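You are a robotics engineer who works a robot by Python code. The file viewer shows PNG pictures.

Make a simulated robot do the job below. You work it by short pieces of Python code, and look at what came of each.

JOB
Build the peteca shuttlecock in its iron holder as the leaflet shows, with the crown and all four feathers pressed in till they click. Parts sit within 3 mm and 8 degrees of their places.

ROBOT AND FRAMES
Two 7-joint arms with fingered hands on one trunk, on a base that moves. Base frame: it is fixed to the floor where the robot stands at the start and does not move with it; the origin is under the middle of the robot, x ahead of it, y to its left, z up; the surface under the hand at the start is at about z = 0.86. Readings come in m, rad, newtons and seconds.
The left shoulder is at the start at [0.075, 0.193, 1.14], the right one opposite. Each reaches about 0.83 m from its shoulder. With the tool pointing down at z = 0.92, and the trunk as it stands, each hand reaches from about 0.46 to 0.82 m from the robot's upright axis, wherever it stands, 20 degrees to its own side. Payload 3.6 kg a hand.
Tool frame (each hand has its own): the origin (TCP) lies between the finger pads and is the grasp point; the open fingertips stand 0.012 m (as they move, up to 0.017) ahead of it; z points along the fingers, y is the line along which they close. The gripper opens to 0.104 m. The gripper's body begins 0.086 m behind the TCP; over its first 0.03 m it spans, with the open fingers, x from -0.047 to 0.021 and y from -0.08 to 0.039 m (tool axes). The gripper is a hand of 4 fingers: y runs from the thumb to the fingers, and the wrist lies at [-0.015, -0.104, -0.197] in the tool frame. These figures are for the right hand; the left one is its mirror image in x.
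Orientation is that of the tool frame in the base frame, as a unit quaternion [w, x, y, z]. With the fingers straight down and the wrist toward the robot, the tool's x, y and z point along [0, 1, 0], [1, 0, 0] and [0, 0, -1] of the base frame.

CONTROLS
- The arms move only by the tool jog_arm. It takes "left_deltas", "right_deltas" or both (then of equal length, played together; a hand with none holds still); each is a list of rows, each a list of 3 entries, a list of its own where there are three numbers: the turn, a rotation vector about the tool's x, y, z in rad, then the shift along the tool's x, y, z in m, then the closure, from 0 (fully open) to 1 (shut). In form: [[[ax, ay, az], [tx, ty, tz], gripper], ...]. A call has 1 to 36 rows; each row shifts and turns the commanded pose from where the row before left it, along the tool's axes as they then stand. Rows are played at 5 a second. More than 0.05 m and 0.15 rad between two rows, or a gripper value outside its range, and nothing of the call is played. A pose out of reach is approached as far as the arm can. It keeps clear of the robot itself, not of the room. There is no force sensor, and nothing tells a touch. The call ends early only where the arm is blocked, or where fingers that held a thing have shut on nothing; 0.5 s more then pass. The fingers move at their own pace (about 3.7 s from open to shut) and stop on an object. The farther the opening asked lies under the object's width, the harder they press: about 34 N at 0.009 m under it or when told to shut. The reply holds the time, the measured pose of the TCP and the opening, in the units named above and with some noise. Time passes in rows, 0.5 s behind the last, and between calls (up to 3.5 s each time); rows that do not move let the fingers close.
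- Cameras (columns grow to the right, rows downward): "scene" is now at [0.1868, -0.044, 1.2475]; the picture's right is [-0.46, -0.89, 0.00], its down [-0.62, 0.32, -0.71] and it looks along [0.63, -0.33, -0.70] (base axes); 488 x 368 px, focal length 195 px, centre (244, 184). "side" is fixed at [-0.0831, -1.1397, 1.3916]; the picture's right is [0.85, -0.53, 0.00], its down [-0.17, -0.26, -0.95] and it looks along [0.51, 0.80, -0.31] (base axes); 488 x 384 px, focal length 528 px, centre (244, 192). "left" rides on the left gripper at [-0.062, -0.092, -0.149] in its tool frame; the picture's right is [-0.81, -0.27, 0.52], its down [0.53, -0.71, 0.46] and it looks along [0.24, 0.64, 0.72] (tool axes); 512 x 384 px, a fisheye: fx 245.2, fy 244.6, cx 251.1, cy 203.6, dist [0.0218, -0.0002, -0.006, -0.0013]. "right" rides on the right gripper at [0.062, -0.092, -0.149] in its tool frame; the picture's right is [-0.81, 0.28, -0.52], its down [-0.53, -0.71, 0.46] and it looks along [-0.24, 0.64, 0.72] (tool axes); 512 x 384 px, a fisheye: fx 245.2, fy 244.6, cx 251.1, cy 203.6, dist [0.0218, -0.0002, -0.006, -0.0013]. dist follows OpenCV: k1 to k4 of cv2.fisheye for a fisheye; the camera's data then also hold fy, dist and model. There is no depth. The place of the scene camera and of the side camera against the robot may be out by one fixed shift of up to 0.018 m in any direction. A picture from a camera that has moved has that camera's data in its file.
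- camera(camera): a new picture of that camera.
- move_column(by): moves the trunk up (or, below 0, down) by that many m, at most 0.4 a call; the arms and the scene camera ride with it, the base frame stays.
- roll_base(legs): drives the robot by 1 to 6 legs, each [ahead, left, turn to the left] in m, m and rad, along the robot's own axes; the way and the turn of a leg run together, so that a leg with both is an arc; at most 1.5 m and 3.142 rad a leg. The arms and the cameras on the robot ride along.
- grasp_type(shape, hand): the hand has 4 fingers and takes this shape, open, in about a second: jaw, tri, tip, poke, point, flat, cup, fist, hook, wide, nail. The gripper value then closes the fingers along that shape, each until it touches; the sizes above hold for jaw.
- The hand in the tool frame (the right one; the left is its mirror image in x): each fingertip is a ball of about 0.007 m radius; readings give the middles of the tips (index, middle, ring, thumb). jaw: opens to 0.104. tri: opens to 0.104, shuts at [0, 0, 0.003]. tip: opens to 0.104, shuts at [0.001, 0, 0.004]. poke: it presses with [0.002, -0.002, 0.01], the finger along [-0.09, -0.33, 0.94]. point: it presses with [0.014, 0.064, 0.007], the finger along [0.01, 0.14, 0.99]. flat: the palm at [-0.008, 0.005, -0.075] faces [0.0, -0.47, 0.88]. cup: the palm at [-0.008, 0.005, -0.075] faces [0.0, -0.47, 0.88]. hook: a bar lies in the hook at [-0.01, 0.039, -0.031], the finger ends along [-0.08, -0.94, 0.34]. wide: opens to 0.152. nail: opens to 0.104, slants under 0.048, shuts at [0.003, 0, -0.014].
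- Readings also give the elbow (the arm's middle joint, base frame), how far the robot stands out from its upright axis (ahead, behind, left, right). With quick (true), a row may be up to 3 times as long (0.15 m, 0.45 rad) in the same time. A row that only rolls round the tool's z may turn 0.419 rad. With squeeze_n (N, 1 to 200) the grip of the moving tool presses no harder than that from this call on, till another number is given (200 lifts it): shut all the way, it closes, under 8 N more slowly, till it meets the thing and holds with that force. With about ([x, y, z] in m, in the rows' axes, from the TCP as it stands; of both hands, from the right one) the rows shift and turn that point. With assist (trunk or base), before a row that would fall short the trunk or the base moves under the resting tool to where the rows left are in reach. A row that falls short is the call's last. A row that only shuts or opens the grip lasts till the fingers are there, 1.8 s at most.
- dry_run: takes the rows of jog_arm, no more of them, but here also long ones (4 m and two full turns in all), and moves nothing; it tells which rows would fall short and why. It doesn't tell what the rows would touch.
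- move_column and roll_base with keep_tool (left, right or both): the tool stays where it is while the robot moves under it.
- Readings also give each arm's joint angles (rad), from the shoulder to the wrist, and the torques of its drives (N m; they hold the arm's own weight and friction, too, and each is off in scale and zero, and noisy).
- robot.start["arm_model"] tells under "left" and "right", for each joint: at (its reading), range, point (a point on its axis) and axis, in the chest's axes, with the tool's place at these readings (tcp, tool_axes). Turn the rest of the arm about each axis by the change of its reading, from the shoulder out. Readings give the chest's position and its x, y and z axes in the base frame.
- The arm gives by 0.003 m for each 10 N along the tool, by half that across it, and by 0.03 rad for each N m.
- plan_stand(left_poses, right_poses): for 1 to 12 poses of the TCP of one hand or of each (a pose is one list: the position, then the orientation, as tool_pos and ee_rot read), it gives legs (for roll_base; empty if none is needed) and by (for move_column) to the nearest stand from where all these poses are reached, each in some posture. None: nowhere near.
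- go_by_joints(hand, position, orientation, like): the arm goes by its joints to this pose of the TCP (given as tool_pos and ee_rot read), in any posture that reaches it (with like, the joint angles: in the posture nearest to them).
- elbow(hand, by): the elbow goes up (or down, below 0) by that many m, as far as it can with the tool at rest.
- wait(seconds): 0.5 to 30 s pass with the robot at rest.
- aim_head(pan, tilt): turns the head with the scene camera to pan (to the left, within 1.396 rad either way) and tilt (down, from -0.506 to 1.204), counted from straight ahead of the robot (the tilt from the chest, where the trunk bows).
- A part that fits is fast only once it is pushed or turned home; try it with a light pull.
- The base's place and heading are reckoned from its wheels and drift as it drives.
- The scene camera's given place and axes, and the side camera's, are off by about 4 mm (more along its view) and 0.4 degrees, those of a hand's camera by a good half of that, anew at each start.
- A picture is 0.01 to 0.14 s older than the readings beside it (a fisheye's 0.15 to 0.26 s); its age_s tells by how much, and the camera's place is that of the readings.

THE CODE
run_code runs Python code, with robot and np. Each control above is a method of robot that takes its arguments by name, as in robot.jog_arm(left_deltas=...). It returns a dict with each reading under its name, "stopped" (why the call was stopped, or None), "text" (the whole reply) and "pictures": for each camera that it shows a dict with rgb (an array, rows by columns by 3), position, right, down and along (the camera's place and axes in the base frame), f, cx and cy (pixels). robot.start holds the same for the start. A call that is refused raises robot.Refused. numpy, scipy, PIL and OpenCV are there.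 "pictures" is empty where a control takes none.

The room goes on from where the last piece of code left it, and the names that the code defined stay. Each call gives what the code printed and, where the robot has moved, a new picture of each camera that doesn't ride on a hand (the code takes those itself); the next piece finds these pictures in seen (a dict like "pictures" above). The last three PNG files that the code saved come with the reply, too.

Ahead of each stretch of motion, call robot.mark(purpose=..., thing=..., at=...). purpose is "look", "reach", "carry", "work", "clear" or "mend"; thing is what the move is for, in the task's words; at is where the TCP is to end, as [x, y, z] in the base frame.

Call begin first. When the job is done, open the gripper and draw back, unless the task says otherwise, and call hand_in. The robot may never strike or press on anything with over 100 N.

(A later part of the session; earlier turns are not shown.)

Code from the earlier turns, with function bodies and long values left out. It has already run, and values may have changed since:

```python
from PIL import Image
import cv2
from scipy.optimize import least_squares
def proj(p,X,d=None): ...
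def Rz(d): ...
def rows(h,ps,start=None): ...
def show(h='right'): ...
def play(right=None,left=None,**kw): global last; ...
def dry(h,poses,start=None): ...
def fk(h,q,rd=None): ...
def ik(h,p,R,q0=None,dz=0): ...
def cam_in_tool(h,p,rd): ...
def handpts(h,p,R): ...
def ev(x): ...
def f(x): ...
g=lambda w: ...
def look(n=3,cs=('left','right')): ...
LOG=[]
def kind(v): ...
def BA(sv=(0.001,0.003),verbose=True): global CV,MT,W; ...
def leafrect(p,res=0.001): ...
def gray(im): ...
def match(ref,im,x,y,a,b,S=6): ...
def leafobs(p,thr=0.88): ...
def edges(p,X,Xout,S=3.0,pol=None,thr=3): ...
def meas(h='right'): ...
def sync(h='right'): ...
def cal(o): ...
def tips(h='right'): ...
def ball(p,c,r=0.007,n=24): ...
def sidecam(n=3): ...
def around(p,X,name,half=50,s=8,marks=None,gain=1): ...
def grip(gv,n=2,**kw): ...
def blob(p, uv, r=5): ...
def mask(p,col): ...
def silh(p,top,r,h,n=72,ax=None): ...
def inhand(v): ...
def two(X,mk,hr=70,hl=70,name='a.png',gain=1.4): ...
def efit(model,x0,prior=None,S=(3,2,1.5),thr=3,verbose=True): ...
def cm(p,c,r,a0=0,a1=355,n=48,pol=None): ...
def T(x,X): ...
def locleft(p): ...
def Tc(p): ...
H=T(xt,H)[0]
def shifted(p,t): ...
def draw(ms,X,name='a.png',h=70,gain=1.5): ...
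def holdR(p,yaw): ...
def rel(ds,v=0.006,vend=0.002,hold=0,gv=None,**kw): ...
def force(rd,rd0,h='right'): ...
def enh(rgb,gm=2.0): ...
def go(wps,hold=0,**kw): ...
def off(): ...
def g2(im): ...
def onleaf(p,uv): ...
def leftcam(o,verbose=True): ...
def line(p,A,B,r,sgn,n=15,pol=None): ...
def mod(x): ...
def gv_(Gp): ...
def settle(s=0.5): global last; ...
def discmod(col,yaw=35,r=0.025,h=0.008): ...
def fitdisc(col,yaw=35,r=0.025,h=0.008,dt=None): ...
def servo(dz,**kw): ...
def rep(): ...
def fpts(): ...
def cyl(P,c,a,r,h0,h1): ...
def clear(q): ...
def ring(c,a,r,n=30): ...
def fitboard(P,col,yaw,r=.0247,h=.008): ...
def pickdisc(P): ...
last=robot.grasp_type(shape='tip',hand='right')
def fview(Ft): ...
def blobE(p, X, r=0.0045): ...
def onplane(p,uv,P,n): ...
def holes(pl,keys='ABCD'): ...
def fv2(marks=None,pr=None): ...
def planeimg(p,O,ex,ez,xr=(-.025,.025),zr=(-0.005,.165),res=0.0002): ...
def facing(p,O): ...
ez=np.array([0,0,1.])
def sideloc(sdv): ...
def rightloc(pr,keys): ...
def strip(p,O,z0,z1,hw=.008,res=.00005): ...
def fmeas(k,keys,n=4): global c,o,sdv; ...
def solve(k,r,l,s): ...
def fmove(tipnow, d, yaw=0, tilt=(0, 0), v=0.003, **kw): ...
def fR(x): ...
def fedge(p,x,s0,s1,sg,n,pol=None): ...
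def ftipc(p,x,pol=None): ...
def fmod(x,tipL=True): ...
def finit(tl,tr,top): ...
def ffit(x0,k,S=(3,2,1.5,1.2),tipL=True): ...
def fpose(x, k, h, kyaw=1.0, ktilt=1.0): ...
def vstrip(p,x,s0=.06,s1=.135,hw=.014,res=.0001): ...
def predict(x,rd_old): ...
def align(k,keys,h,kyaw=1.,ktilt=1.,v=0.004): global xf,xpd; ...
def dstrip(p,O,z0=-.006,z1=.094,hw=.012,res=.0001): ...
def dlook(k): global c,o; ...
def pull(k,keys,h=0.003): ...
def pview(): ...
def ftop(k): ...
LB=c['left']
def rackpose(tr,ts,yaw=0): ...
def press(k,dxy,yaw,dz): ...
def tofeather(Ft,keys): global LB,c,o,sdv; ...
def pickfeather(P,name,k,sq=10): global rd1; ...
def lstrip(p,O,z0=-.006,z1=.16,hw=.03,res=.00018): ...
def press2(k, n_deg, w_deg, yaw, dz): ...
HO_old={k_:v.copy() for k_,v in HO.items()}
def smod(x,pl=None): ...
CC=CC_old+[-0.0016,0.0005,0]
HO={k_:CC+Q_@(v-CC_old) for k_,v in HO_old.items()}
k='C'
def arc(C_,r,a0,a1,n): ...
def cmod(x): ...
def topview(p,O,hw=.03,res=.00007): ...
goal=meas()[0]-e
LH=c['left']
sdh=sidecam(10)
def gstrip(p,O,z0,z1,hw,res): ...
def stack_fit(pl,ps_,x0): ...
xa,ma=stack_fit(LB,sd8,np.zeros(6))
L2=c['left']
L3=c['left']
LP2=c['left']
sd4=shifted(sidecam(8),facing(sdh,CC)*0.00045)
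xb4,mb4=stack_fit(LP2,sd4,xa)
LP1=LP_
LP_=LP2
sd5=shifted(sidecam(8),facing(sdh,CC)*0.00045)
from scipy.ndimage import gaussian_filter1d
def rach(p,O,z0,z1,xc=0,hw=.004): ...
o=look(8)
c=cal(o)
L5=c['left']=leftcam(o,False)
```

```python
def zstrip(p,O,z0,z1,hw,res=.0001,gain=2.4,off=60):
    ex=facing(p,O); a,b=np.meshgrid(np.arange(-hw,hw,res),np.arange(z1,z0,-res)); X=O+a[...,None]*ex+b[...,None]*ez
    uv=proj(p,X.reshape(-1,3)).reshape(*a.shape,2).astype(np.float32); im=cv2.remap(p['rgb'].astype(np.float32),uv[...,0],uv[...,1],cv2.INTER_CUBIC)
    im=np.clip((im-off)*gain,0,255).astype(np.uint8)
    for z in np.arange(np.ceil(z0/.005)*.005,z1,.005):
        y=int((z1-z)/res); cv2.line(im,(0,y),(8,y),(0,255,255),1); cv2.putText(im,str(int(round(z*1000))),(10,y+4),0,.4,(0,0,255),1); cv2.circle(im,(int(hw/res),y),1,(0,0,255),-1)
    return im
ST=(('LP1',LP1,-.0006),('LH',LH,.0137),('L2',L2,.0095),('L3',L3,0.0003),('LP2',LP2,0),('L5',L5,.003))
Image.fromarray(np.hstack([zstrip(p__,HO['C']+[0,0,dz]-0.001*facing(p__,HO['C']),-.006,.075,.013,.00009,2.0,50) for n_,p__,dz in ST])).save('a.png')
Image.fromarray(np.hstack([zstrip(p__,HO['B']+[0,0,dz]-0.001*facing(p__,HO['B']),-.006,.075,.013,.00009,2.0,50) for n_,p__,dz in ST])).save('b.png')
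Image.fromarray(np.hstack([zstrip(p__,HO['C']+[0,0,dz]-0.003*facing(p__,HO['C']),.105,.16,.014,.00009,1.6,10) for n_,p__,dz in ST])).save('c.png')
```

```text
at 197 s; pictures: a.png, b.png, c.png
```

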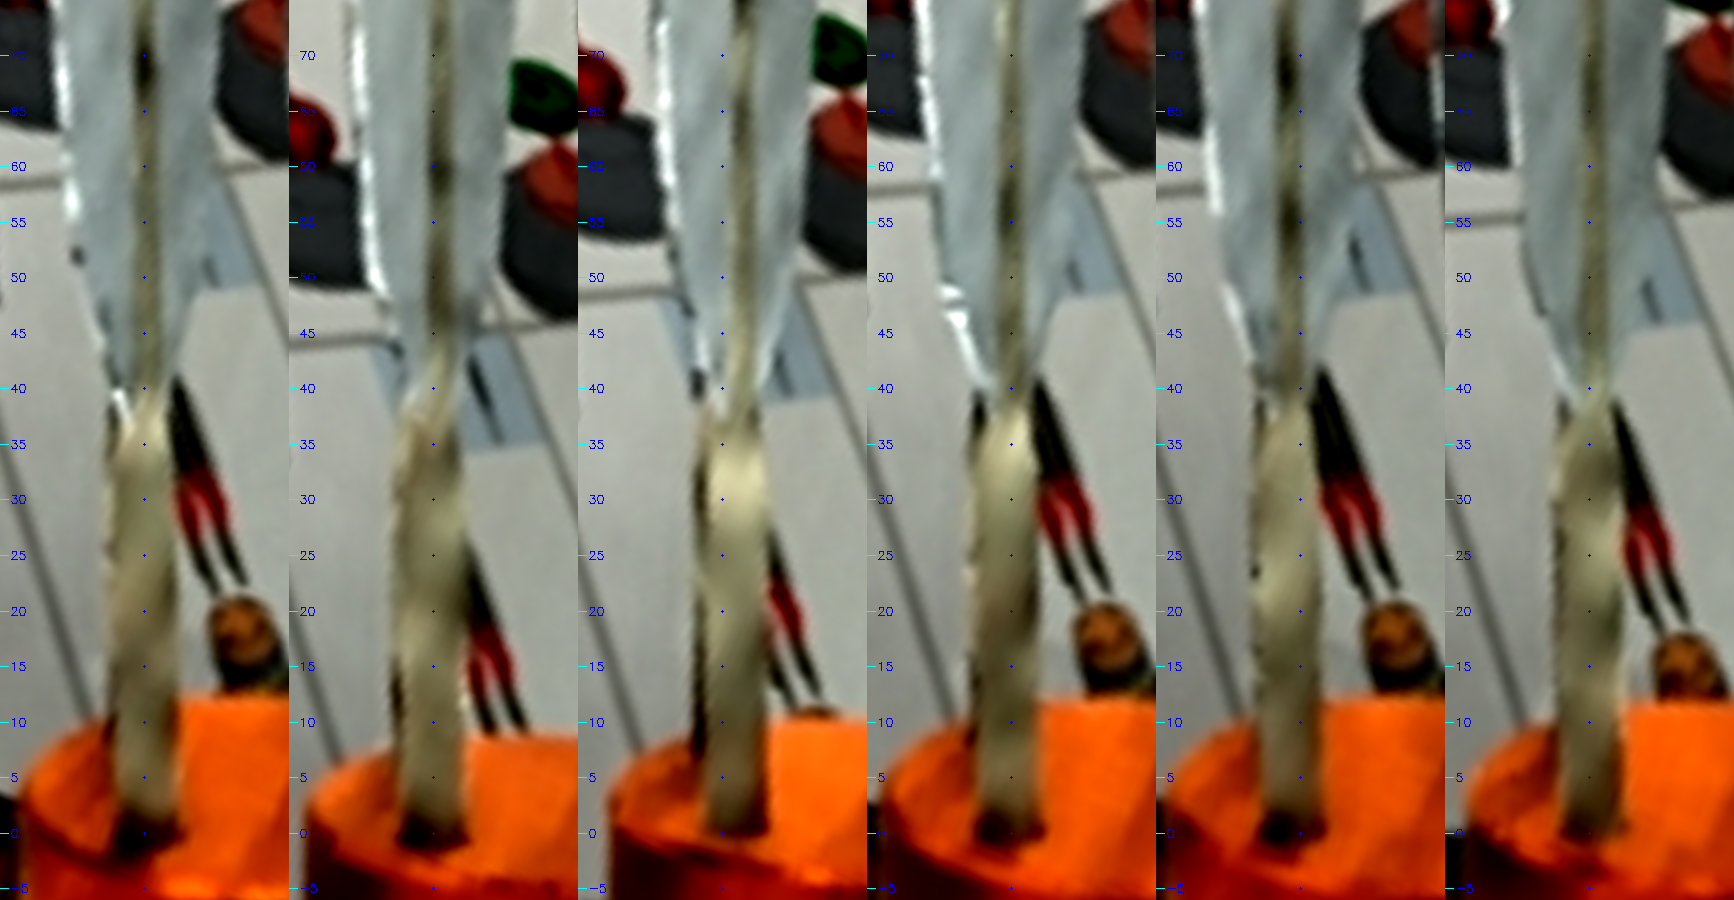

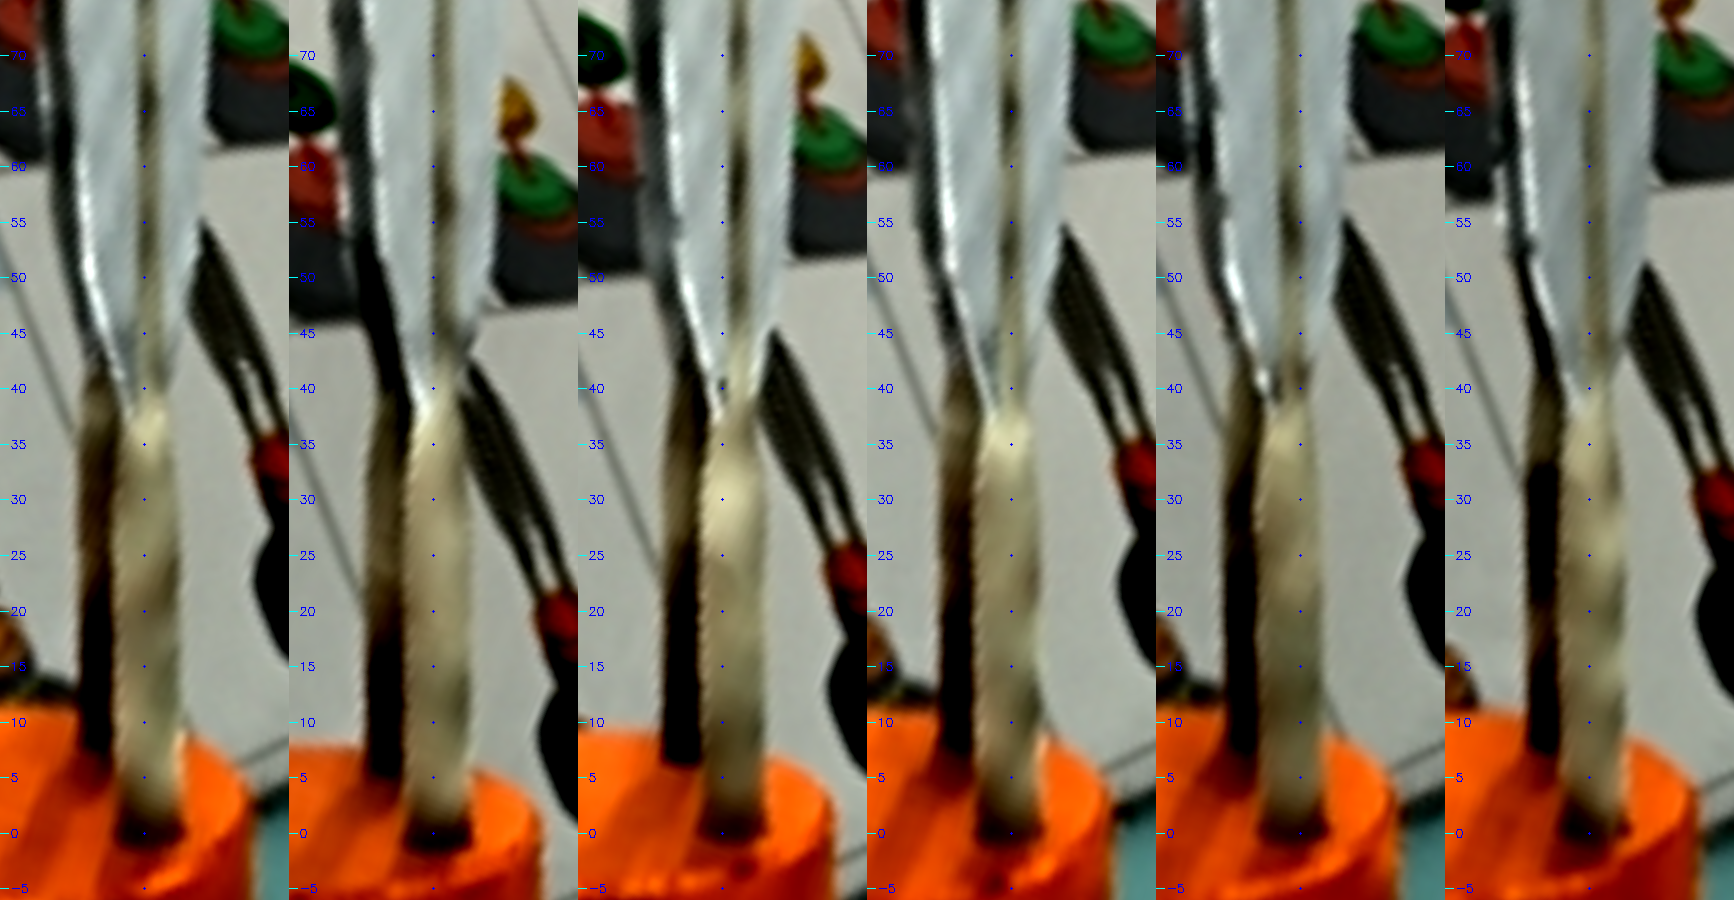

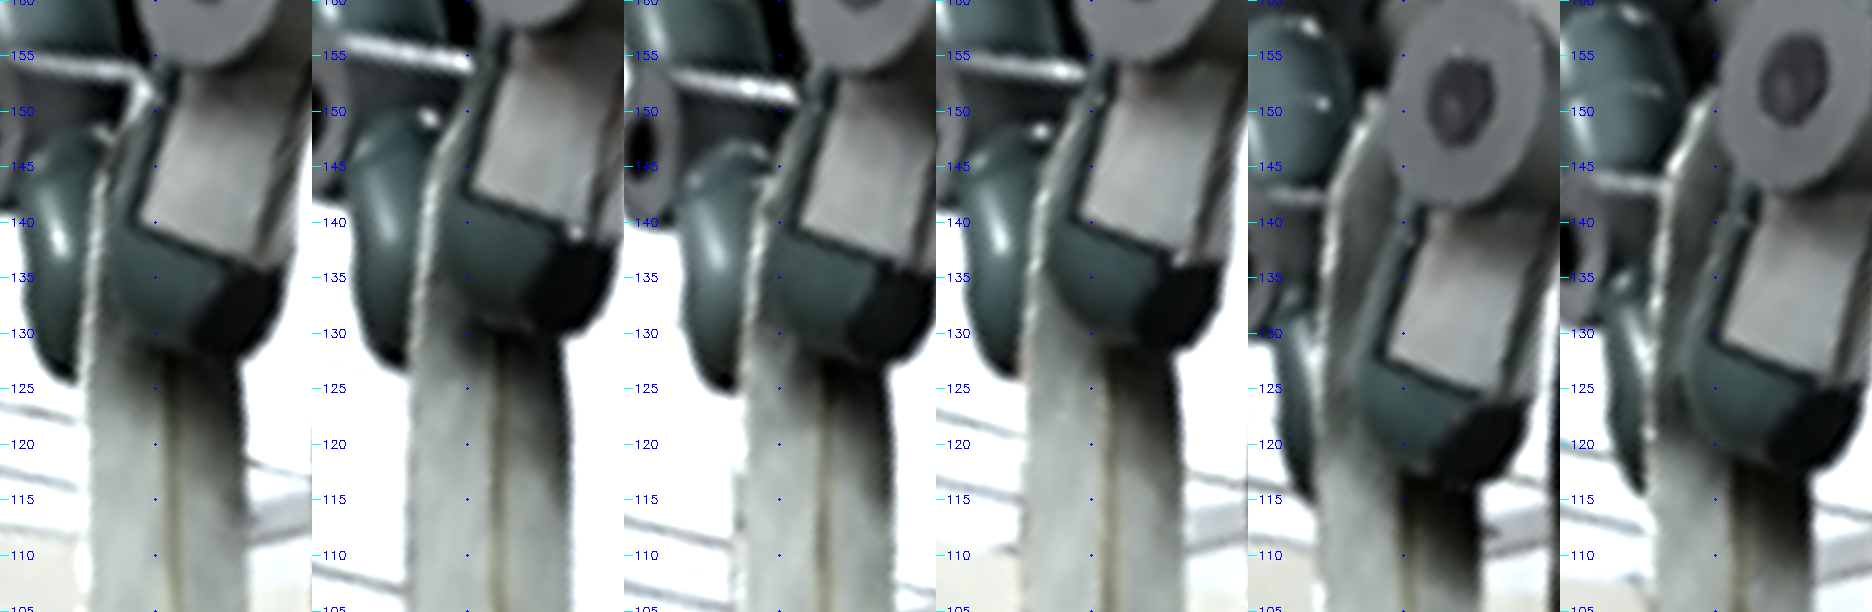

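```python
import types
G_=globals()
print([(n_,len(v)) for n_,v in G_.items() if isinstance(v,list) and len(v)>3])
print([(n_,round(v.get('time',v.get('t',-1)),1)) for n_,v in G_.items() if isinstance(v,dict) and 'right_tool_pos' in v])
print([n_ for n_,v in G_.items() if isinstance(v,dict) and 'rgb' in v])
import linecache
ks=[k_ for k_ in linecache.cache if k_.startswith('code')]; print(ks)
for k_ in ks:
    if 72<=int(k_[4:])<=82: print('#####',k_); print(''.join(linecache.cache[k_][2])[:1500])
```

```text
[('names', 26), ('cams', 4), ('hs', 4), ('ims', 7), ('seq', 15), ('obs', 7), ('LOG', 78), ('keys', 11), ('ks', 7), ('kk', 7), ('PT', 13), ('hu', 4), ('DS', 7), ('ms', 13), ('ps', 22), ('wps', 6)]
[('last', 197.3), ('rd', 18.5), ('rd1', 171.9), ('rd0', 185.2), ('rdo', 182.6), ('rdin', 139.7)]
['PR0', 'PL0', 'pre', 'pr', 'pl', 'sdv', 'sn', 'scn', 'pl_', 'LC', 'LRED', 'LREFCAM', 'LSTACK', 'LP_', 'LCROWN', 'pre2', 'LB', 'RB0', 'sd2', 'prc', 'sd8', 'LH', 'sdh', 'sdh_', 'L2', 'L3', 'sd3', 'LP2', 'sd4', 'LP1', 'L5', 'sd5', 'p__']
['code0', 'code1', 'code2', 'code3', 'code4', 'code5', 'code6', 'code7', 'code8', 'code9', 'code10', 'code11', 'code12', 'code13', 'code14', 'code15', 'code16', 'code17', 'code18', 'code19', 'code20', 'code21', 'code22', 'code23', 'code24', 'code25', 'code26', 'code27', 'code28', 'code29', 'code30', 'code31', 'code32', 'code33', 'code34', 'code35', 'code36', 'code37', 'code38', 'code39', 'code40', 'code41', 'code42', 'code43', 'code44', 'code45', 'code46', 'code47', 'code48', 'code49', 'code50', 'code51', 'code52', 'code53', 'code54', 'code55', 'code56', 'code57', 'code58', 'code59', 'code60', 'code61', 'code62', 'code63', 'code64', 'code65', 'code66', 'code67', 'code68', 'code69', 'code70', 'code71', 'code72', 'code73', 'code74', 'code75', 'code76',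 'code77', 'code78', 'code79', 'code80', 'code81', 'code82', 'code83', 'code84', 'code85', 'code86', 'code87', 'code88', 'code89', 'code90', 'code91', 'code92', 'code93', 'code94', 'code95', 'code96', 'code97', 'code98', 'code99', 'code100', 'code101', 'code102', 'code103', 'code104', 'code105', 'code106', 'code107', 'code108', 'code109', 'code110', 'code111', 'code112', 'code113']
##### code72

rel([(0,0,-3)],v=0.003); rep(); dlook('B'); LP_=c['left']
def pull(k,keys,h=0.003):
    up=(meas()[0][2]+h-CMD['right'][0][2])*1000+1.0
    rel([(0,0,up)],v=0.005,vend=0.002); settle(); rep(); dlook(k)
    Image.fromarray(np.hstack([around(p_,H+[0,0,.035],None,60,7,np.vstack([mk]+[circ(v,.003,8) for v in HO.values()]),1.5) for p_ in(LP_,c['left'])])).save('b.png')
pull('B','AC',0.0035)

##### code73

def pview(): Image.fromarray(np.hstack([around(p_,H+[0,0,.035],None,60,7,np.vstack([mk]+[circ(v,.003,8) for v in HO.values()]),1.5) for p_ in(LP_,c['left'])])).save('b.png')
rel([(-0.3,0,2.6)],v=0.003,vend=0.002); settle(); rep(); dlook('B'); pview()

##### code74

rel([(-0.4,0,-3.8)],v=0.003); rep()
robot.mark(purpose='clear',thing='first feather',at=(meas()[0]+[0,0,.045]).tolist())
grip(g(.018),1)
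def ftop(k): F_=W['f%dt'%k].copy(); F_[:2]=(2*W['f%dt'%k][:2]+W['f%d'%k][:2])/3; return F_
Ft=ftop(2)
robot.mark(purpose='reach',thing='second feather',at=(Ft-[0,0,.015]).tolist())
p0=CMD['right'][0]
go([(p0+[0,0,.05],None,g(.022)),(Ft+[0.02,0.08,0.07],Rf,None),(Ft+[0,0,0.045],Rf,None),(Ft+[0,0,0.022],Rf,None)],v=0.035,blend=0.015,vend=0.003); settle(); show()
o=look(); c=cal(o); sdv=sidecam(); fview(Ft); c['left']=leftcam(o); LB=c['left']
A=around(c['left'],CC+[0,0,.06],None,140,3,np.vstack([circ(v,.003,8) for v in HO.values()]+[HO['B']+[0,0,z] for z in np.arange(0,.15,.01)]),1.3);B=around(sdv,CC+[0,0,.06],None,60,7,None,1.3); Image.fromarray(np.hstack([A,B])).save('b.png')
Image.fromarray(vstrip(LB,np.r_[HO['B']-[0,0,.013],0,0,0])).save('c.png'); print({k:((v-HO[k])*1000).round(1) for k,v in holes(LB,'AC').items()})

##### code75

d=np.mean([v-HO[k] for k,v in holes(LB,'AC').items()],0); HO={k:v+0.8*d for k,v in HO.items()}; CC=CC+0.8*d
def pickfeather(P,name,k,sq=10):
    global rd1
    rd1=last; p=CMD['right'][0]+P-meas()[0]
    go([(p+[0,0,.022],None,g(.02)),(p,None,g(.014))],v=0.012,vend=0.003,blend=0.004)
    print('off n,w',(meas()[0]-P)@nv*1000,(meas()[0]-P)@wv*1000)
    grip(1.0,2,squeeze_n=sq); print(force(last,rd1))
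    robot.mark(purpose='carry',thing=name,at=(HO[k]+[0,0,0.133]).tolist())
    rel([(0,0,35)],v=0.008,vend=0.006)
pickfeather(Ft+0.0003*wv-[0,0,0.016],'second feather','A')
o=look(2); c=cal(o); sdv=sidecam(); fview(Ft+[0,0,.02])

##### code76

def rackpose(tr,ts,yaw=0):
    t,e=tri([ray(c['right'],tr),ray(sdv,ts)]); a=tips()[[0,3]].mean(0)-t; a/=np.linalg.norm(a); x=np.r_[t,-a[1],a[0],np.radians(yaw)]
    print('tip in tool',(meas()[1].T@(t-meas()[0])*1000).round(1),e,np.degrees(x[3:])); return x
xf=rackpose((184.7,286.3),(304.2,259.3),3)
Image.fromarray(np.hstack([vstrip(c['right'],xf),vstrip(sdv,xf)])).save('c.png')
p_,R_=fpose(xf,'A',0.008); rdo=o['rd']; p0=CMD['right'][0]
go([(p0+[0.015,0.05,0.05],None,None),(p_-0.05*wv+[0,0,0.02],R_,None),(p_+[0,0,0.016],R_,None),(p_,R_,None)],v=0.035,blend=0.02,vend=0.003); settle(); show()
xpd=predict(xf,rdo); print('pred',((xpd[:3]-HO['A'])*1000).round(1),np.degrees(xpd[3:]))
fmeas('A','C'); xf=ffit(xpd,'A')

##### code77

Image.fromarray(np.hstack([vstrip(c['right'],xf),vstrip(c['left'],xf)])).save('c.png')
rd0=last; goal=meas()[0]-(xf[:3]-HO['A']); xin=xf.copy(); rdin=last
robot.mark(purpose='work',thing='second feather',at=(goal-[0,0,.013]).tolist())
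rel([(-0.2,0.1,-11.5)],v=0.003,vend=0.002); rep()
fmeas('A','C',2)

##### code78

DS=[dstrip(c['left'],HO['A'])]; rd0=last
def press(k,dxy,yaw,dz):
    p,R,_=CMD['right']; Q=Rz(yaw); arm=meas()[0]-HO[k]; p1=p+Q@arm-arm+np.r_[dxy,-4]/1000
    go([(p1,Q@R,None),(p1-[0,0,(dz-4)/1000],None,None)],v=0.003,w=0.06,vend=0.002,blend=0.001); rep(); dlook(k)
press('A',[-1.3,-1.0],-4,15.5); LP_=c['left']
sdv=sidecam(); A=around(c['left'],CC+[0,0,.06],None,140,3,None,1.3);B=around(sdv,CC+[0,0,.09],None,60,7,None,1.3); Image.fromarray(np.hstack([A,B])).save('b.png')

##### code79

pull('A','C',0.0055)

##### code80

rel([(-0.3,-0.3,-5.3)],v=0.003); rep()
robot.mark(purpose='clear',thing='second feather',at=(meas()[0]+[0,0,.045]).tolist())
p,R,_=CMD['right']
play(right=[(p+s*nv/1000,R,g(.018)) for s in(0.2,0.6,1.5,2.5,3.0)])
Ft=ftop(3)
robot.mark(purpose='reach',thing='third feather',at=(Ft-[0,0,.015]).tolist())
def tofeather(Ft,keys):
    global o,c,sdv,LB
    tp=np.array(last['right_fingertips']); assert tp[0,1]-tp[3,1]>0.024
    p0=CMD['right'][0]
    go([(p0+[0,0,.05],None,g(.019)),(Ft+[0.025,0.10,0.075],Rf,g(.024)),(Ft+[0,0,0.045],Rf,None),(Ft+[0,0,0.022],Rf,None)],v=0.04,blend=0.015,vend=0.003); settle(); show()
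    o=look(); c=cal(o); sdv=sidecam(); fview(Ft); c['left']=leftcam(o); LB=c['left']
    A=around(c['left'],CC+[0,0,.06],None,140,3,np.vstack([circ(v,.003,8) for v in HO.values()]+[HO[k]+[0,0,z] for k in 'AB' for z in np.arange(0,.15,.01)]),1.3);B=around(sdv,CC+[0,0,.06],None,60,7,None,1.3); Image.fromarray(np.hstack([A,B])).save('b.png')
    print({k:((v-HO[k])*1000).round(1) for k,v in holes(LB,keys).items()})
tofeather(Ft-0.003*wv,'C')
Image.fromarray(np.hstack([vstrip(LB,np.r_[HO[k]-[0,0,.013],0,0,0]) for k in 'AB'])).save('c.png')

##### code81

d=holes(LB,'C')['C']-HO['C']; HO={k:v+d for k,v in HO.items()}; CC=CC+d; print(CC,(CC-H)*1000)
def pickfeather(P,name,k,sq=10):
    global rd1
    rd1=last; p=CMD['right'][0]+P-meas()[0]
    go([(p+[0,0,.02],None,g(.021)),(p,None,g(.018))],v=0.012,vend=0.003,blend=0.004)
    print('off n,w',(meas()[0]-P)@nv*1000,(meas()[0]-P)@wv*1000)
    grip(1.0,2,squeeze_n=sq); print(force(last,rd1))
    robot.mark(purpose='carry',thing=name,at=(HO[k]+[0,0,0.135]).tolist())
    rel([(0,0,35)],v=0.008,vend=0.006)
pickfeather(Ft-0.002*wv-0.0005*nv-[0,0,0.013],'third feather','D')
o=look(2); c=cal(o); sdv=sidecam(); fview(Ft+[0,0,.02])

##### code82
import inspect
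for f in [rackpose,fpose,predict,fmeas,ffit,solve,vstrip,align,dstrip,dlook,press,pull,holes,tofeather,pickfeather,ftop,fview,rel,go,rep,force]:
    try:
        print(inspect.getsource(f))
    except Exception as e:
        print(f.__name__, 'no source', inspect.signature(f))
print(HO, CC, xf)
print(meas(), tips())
at 197 s; pictures: none, as the robot has not moved
```

```python
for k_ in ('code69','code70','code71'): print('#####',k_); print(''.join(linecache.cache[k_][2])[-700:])
print(type(LOG[0]))
LG=[r if isinstance(r,dict) else [q for q in r if isinstance(q,dict) and 'right_tool_pos' in q][0] for r in LOG]
base=None
for r in LG:
    t=r.get('time',r.get('t')); p=np.array(r['right_tool_pos'])
    if t>100 and np.linalg.norm(p[:2]-CC[:2])<.04 and 1.05<p[2]<1.12:
        if base is None: base=r
        tp=np.array(r['right_fingertips'])*1000
        print(round(t,1),p.round(4),force(r,base).round(1),r.get('right_opening',r.get('right_gripper')),tp[0],tp[3])
    else: 
        if base is not None: print()
        base=None
print(last['text'])
```

```text
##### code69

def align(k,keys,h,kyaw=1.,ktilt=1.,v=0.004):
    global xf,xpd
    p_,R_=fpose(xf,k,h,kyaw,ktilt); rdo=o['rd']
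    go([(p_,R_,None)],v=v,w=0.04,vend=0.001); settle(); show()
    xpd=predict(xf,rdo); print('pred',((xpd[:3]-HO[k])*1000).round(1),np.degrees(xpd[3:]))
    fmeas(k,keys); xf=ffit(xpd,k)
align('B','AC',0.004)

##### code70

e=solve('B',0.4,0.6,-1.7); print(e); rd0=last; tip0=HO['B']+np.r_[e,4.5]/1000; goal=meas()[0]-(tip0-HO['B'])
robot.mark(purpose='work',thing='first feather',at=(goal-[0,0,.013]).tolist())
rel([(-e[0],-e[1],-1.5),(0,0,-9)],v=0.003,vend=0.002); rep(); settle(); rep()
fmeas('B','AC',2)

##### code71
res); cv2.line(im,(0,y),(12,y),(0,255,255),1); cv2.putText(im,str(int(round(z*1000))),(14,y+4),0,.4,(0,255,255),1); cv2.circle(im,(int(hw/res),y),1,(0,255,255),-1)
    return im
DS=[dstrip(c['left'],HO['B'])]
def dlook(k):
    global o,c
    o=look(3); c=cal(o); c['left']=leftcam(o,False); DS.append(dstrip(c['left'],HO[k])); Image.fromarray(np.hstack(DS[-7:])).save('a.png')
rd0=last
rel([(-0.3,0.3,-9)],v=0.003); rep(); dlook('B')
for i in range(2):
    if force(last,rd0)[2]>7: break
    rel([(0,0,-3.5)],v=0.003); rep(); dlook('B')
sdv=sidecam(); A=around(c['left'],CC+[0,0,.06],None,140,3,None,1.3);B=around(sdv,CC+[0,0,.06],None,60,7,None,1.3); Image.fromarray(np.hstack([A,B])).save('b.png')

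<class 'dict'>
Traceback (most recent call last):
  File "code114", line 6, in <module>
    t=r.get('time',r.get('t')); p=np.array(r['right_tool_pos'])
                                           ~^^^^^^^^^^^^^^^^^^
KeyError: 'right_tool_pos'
at 197 s; pictures: none, as the robot has not moved
```

```python
print({k_:type(v) for k_,v in LOG[0].items()})
base=None; LL=[]
for e_ in LOG:
    r=e_['rd']; t=r.get('time',r.get('t')); p=np.array(r['right_tool_pos'])
    if t>100 and np.linalg.norm(p[:2]-CC[:2])<.04 and 1.05<p[2]<1.12:
        if base is None: base=r
        tp=np.array(r['right_fingertips'])*1000; LL.append(e_)
        print(len(LL)-1,round(t,1),p.round(4),force(r,base).round(1),tp[0],tp[3])
    else: 
        if base is not None: print()
        base=None
print(last['text'])
```

```text
{'left': <class 'dict'>, 'right': <class 'dict'>, 'rd': <class 'dict'>, 'cmd': <class 'dict'>}
0 111.2 [ 0.6783 -0.0803  1.1048] [-0. -0. -0.] [2.6 4.7 2.6] [-0.2 -6.4  2. ]
1 111.2 [ 0.6783 -0.0803  1.1048] [-0. -0. -0.] [2.6 4.7 2.6] [-0.2 -6.4  2. ]
2 113.0 [ 0.6817 -0.0812  1.0962] [ 0.3  0.2 -0.6] [4.4 4.4 3.4] [ 1.1 -5.3  2.1]
3 115.3 [ 0.6733 -0.0822  1.0985] [-0.4  1.1  0.2] [0.9 6.4 3.9] [-0.5 -5.2  2. ]
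4 117.2 [ 0.6742 -0.0805  1.0995] [-0.4  0.4  0.3] [0.9 6.4 3.9] [-0.5 -5.2  2. ]
5 119.0 [ 0.6765 -0.0832  1.0894] [ 0.1  0.5 -0.3] [0.9 6.4 3.9] [-0.5 -5.2  2. ]
6 120.2 [ 0.6759 -0.0817  1.0824] [-0.1  0.5  4.1] [2.  5.3 4.4] [-0.4 -6.3  2.6]
7 121.1 [ 0.6757 -0.0818  1.0807] [1.1 0.4 7.4] [2.  5.3 4.4] [ 0.6 -4.9  2.1]
8 121.9 [ 0.6754 -0.0817  1.0805] [ 0.3  0.2 11.4] [2.  5.3 4.4] [ 0.6 -4.9  2.1]
9 123.5 [ 0.6768 -0.0821  1.0841] [-0.2  0.4 -0.3] [2.  5.3 4.4] [-0.2 -6.   2.3]
10 124.6 [ 0.6765 -0.0821  1.086 ] [-0.3  0.4 -0.3] [2.  5.3 4.4] [-0.2 -6.   2.3]

11 139.7 [ 0.7077 -0.091   1.0962] [-0. -0. -0.] [1.6 6.9 3.2] [ 1.4 -5.   2.7]
12 140.9 [ 0.7095 -0.0891  1.0865] [-0.6 -0.   0.2] [1.6 6.9 3.2] [ 1.4 -5.   2.7]
13 142.7 [ 0.7056 -0.0888  1.0785] [ 1.3 -0.   9.5] [1.7 7.3 2.1] [ 0.7 -4.4  1. ]
14 144.6 [ 0.7081 -0.089   1.0843] [-0.1  0.4 -0.3] [1.7 7.3 2.1] [ 1.2 -4.9  2.5]

15 159.8 [ 0.6934 -0.1044  1.1043] [-0. -0. -0.] [2.5 4.2 3.6] [-0.9 -8.9  1.6]
16 161.5 [ 0.6939 -0.1047  1.0928] [-0.4 -0.1  0.5] [2.5 4.2 3.6] [-0.9 -8.9  1.6]
17 163.3 [ 0.689  -0.1048  1.0846] [ 0.9 -1.4 10.1] [2.5 4.2 3.6] [ 0.6 -7.7  2.5]
18 165.0 [ 0.6886 -0.105   1.0881] [-0.5 -0.2  0.3] [2.5 4.2 3.6] [ 1.  -7.1  1.4]

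19 182.6 [ 0.6975 -0.0652  1.1032] [-0. -0. -0.] [2.  4.  4.2] [ 0.3 -7.6  2.5]
20 183.7 [ 0.6958 -0.0656  1.0974] [0.  0.2 0.3] [2.  4.  4.2] [ 0.3 -7.6  2.5]
21 185.2 [ 0.6974 -0.0671  1.0904] [-0.8  0.3  0.7] [2.  4.  4.2] [ 0.3 -7.6  2.5]
22 187.1 [ 0.6964 -0.0635  1.0829] [ 1.4  0.4 10.1] [2.  4.  4.2] [ 0.4 -7.6  1.5]
23 188.9 [ 0.696  -0.0663  1.0868] [-0.1  0.1 -0.2] [2.  4.  4.2] [ 0.4 -7.8  1.8]
24 190.3 [ 0.6964 -0.0657  1.1002] [ 0.2  0.3 -0.4] [2.  4.  4.2] [ 0.4 -7.8  1.8]
25 190.3 [ 0.6964 -0.0657  1.1002] [ 0.2  0.3 -0.4] [2.  4.  4.2] [ 0.4 -7.8  1.8]
26 192.2 [ 0.6975 -0.0721  1.0945] [-1.1  0.3  0.4] [2.  4.  4.2] [ 0.4 -7.8  1.8]
27 194.0 [ 0.6981 -0.0665  1.0853] [0.1 0.3 2.4] [2.  4.  4.2] [ 0.5 -6.9  2. ]
28 195.7 [ 0.6979 -0.0678  1.0739] [-0.8  0.7  3.8] [2.1 4.7 3. ] [ 1.  -6.9  2.7]
29 197.3 [ 0.6972 -0.0675  1.0781] [-0.1  0.2 -0.1] [2.1 4.7 3. ] [ 1.  -6.9  2.7]
30 197.3 [ 0.6972 -0.0675  1.0781] [-0.1  0.2 -0.1] [2.1 4.7 3. ] [ 1.  -6.9  2.7]
t: 197.3
left_tool_pos: [0.7782, 0.0225, 0.9889]
left_ee_rot: [0.384, 0.801, 0.433, 0.154]
left_grip_width: 0.1036
left_shape: jaw
left_fingertips: [[-0.0058, 0.0577, 0.0029], [0.0113, 0.0587, 0.0035], [0.0276, 0.0601, 0.0001], [-0.0004, -0.0581, 0.0013]]
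left_joint angles: [1.677, 0.129, -1.138, 1.065, 0.864, -0.175, 0.25]
left_joint torques: [15.4, -1.34, 8.11, 4.91, 0.0, 0.81, 0.08]
left_elbow: [0.3661, 0.3181, 1.0247]
right_tool_pos: [0.6972, -0.0675, 1.0781]
right_ee_rot: [0.031, 0.808, 0.588, 0.031]
right_grip_width: 0.0003
right_shape: tip
right_fingertips: [[0.0021, 0.0047, 0.003], [-0.0089, -0.0025, -0.0581], [-0.0251, -0.0046, -0.0655], [0.001, -0.0069, 0.0027]]
right_joint angles: [-0.393, 2.454, 1.014, 1.628, 1.333, -1.258, 1.412]
right_joint torques: [11.57, 3.33, 6.7, -3.2, -0.79, 0.13, 0.04]
right_elbow: [0.3841, -0.2623, 1.287]
trunk travel left (down, up): [-0.375, 0.161]
robot x, y, heading: [0.0421, 0.0555, 0.161]
stands out: [0.784, 0.266, 0.284, 0.45]
chest position: [0.098, 0.0657, 1.1518]
chest axes: [[0.8542, 0.1397, -0.5009], [-0.1614, 0.9869, 0.0], [0.4943, 0.0808, 0.8655]]
head pan, tilt: [-0.48, 0.777]
at 197 s; pictures: none, as the robot has not moved
```

```python
LC_=[leftcam(e_,False) for e_ in LL]
HB1=HO_old['B']
Image.fromarray(np.hstack([zstrip(LC_[i],HB1,-.008,.16,.015,.00015,1.7,25) for i in (4,5,6,7,8,9,10)])).save('a.png')
Image.fromarray(np.hstack([zstrip(LC_[i],HO['C']-0.002*facing(LB,HO['C']),-.008,.16,.015,.00015,1.7,25) for i in (20,21,22,23,25,27,28,30)])).save('b.png')
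```

```text
at 197 s; pictures: a.png, b.png
```

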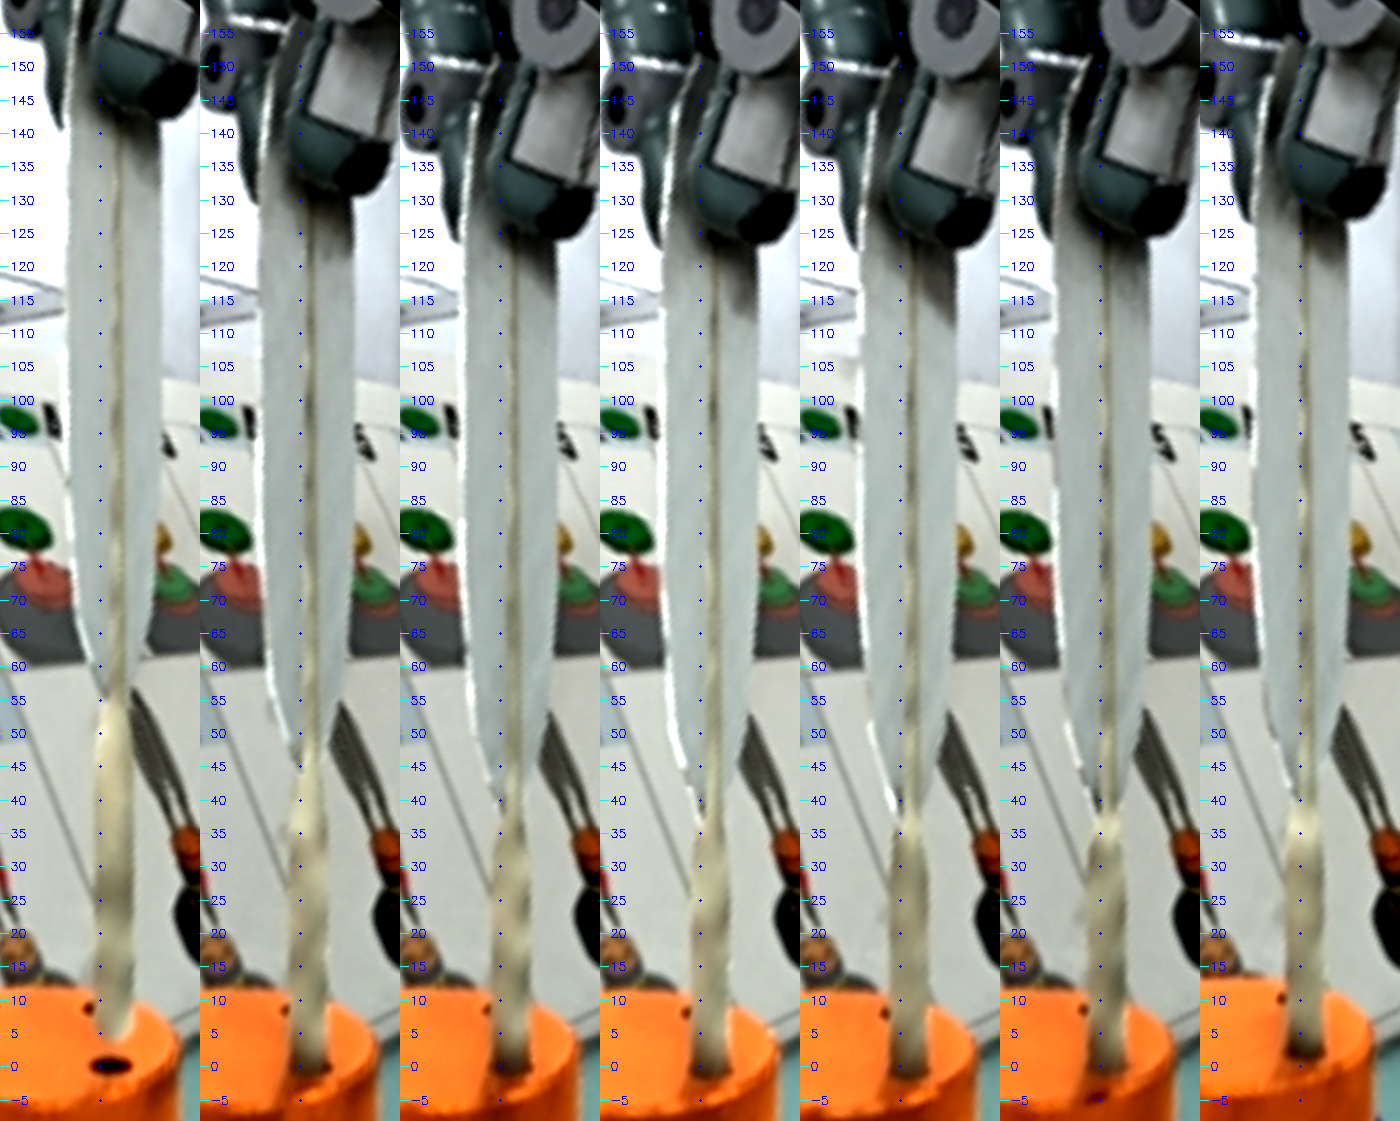

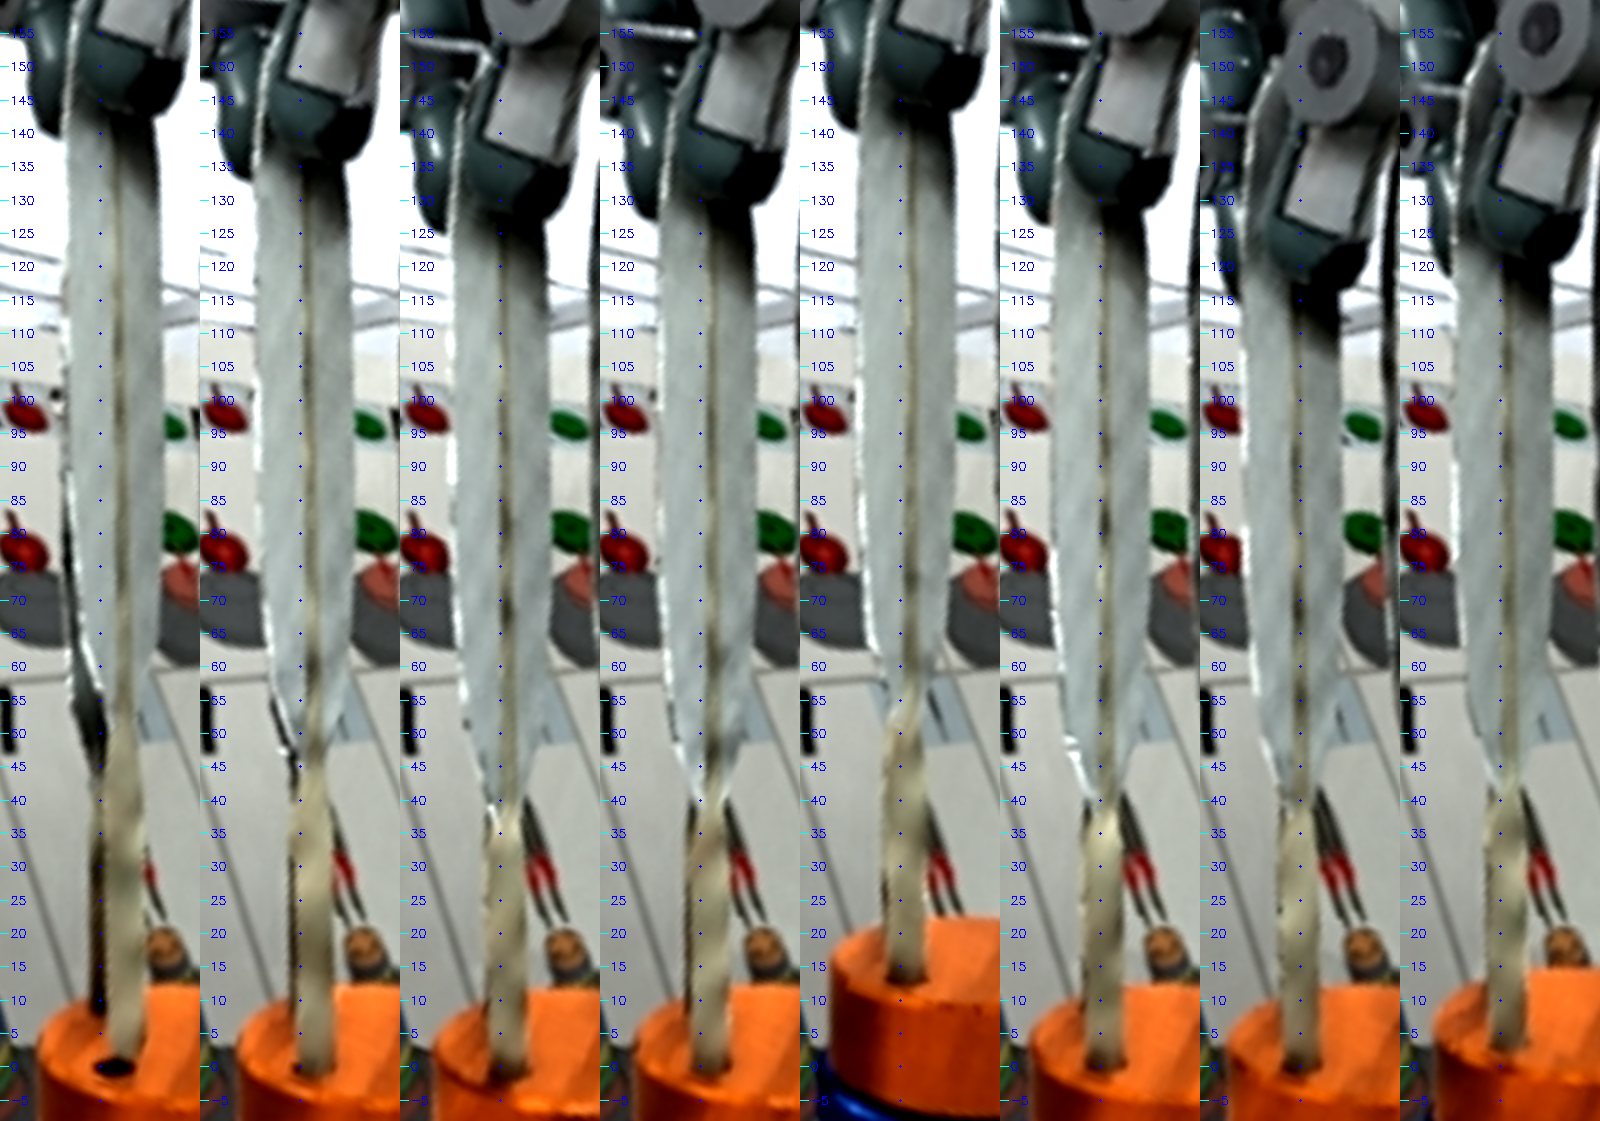

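```python
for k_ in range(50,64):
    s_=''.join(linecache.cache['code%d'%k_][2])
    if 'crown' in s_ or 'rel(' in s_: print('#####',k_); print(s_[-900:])
base=None; LK=[]
for e_ in LOG:
    r=e_['rd']; t=r['t']; p=np.array(r['right_tool_pos'])
    if 75<t<108 and np.linalg.norm(p[:2]-CC[:2])<.04:
        if base is None: base=r
        LK.append(e_); print(len(LK)-1,round(t,1),p.round(4),force(r,base).round(1),r['right_grip_width'])
    else: base=None
Image.fromarray(np.hstack([gstrip(leftcam(e_,False),H,-.03,.075,.032,.00018) for e_ in LK[-5:]])).save('a.png')
```

```text
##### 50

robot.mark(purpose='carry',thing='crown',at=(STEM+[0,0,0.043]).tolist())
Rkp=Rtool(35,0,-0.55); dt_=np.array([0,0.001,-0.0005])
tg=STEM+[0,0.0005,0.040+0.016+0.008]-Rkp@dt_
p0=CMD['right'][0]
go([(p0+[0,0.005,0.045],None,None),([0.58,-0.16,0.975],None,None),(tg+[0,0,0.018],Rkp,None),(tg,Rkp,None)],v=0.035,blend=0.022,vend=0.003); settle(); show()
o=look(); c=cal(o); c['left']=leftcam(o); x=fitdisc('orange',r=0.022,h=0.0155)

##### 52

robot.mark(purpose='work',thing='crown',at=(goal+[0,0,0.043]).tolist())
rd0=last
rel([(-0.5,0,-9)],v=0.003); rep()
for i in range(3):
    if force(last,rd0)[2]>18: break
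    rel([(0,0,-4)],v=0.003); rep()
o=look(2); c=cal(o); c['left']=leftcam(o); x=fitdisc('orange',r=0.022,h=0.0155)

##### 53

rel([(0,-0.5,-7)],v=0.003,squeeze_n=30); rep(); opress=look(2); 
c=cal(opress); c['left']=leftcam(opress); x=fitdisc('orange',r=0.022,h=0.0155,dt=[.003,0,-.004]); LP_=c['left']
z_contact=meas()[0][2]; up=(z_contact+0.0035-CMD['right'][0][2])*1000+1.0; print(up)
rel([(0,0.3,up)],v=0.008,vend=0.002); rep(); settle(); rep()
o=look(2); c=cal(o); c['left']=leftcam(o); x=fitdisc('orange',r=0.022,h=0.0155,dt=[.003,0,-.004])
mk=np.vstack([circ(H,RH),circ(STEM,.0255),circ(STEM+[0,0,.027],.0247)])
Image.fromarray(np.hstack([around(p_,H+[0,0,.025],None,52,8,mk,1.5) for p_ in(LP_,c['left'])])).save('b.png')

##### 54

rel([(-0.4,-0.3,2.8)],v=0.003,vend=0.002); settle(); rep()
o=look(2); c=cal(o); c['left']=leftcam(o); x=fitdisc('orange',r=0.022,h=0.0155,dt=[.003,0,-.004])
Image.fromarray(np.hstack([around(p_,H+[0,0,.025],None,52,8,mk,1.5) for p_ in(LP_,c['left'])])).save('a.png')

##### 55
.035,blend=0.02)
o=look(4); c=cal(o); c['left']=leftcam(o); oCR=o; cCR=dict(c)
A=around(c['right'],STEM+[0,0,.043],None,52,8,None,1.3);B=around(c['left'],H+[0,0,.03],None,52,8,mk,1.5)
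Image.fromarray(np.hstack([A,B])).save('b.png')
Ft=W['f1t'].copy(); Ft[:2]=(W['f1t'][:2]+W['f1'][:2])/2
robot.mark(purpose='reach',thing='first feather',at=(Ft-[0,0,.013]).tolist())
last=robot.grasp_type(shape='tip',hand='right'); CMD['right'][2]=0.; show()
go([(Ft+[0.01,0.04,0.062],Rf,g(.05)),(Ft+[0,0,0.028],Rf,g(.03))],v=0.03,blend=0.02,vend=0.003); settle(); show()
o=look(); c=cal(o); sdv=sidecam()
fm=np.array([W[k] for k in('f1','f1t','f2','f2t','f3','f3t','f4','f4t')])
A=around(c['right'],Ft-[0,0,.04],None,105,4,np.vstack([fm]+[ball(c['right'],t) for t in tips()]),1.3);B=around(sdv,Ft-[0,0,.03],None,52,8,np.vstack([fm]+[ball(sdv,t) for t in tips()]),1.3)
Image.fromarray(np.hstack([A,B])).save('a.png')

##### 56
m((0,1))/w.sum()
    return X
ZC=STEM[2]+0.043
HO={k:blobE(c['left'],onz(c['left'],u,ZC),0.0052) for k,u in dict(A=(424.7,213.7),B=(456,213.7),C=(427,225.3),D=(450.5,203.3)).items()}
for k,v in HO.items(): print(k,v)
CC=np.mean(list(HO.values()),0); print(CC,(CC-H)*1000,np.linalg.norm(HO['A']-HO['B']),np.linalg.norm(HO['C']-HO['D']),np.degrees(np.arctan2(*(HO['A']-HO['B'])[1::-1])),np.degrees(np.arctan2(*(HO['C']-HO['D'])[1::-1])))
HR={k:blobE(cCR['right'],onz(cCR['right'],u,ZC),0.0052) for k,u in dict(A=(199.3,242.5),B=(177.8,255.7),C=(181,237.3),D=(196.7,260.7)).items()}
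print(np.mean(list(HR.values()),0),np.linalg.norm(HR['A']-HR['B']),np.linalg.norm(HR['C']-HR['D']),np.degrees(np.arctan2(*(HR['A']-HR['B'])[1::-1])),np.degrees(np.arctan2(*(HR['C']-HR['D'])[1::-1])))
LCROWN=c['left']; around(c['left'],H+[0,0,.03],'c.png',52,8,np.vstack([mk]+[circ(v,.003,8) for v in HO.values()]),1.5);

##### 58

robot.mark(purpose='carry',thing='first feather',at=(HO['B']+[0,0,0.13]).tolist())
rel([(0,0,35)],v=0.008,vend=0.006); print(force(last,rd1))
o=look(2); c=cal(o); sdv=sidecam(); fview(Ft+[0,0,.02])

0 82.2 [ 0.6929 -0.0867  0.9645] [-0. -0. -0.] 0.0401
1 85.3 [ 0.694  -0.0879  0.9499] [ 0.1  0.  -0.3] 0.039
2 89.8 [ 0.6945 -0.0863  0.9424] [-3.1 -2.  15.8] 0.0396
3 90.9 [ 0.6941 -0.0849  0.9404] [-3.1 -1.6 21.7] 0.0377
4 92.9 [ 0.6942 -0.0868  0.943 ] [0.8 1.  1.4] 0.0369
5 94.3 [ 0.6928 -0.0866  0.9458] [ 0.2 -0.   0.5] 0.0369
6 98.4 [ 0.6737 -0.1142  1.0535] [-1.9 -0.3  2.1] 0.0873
at 197 s; pictures: a.png
```

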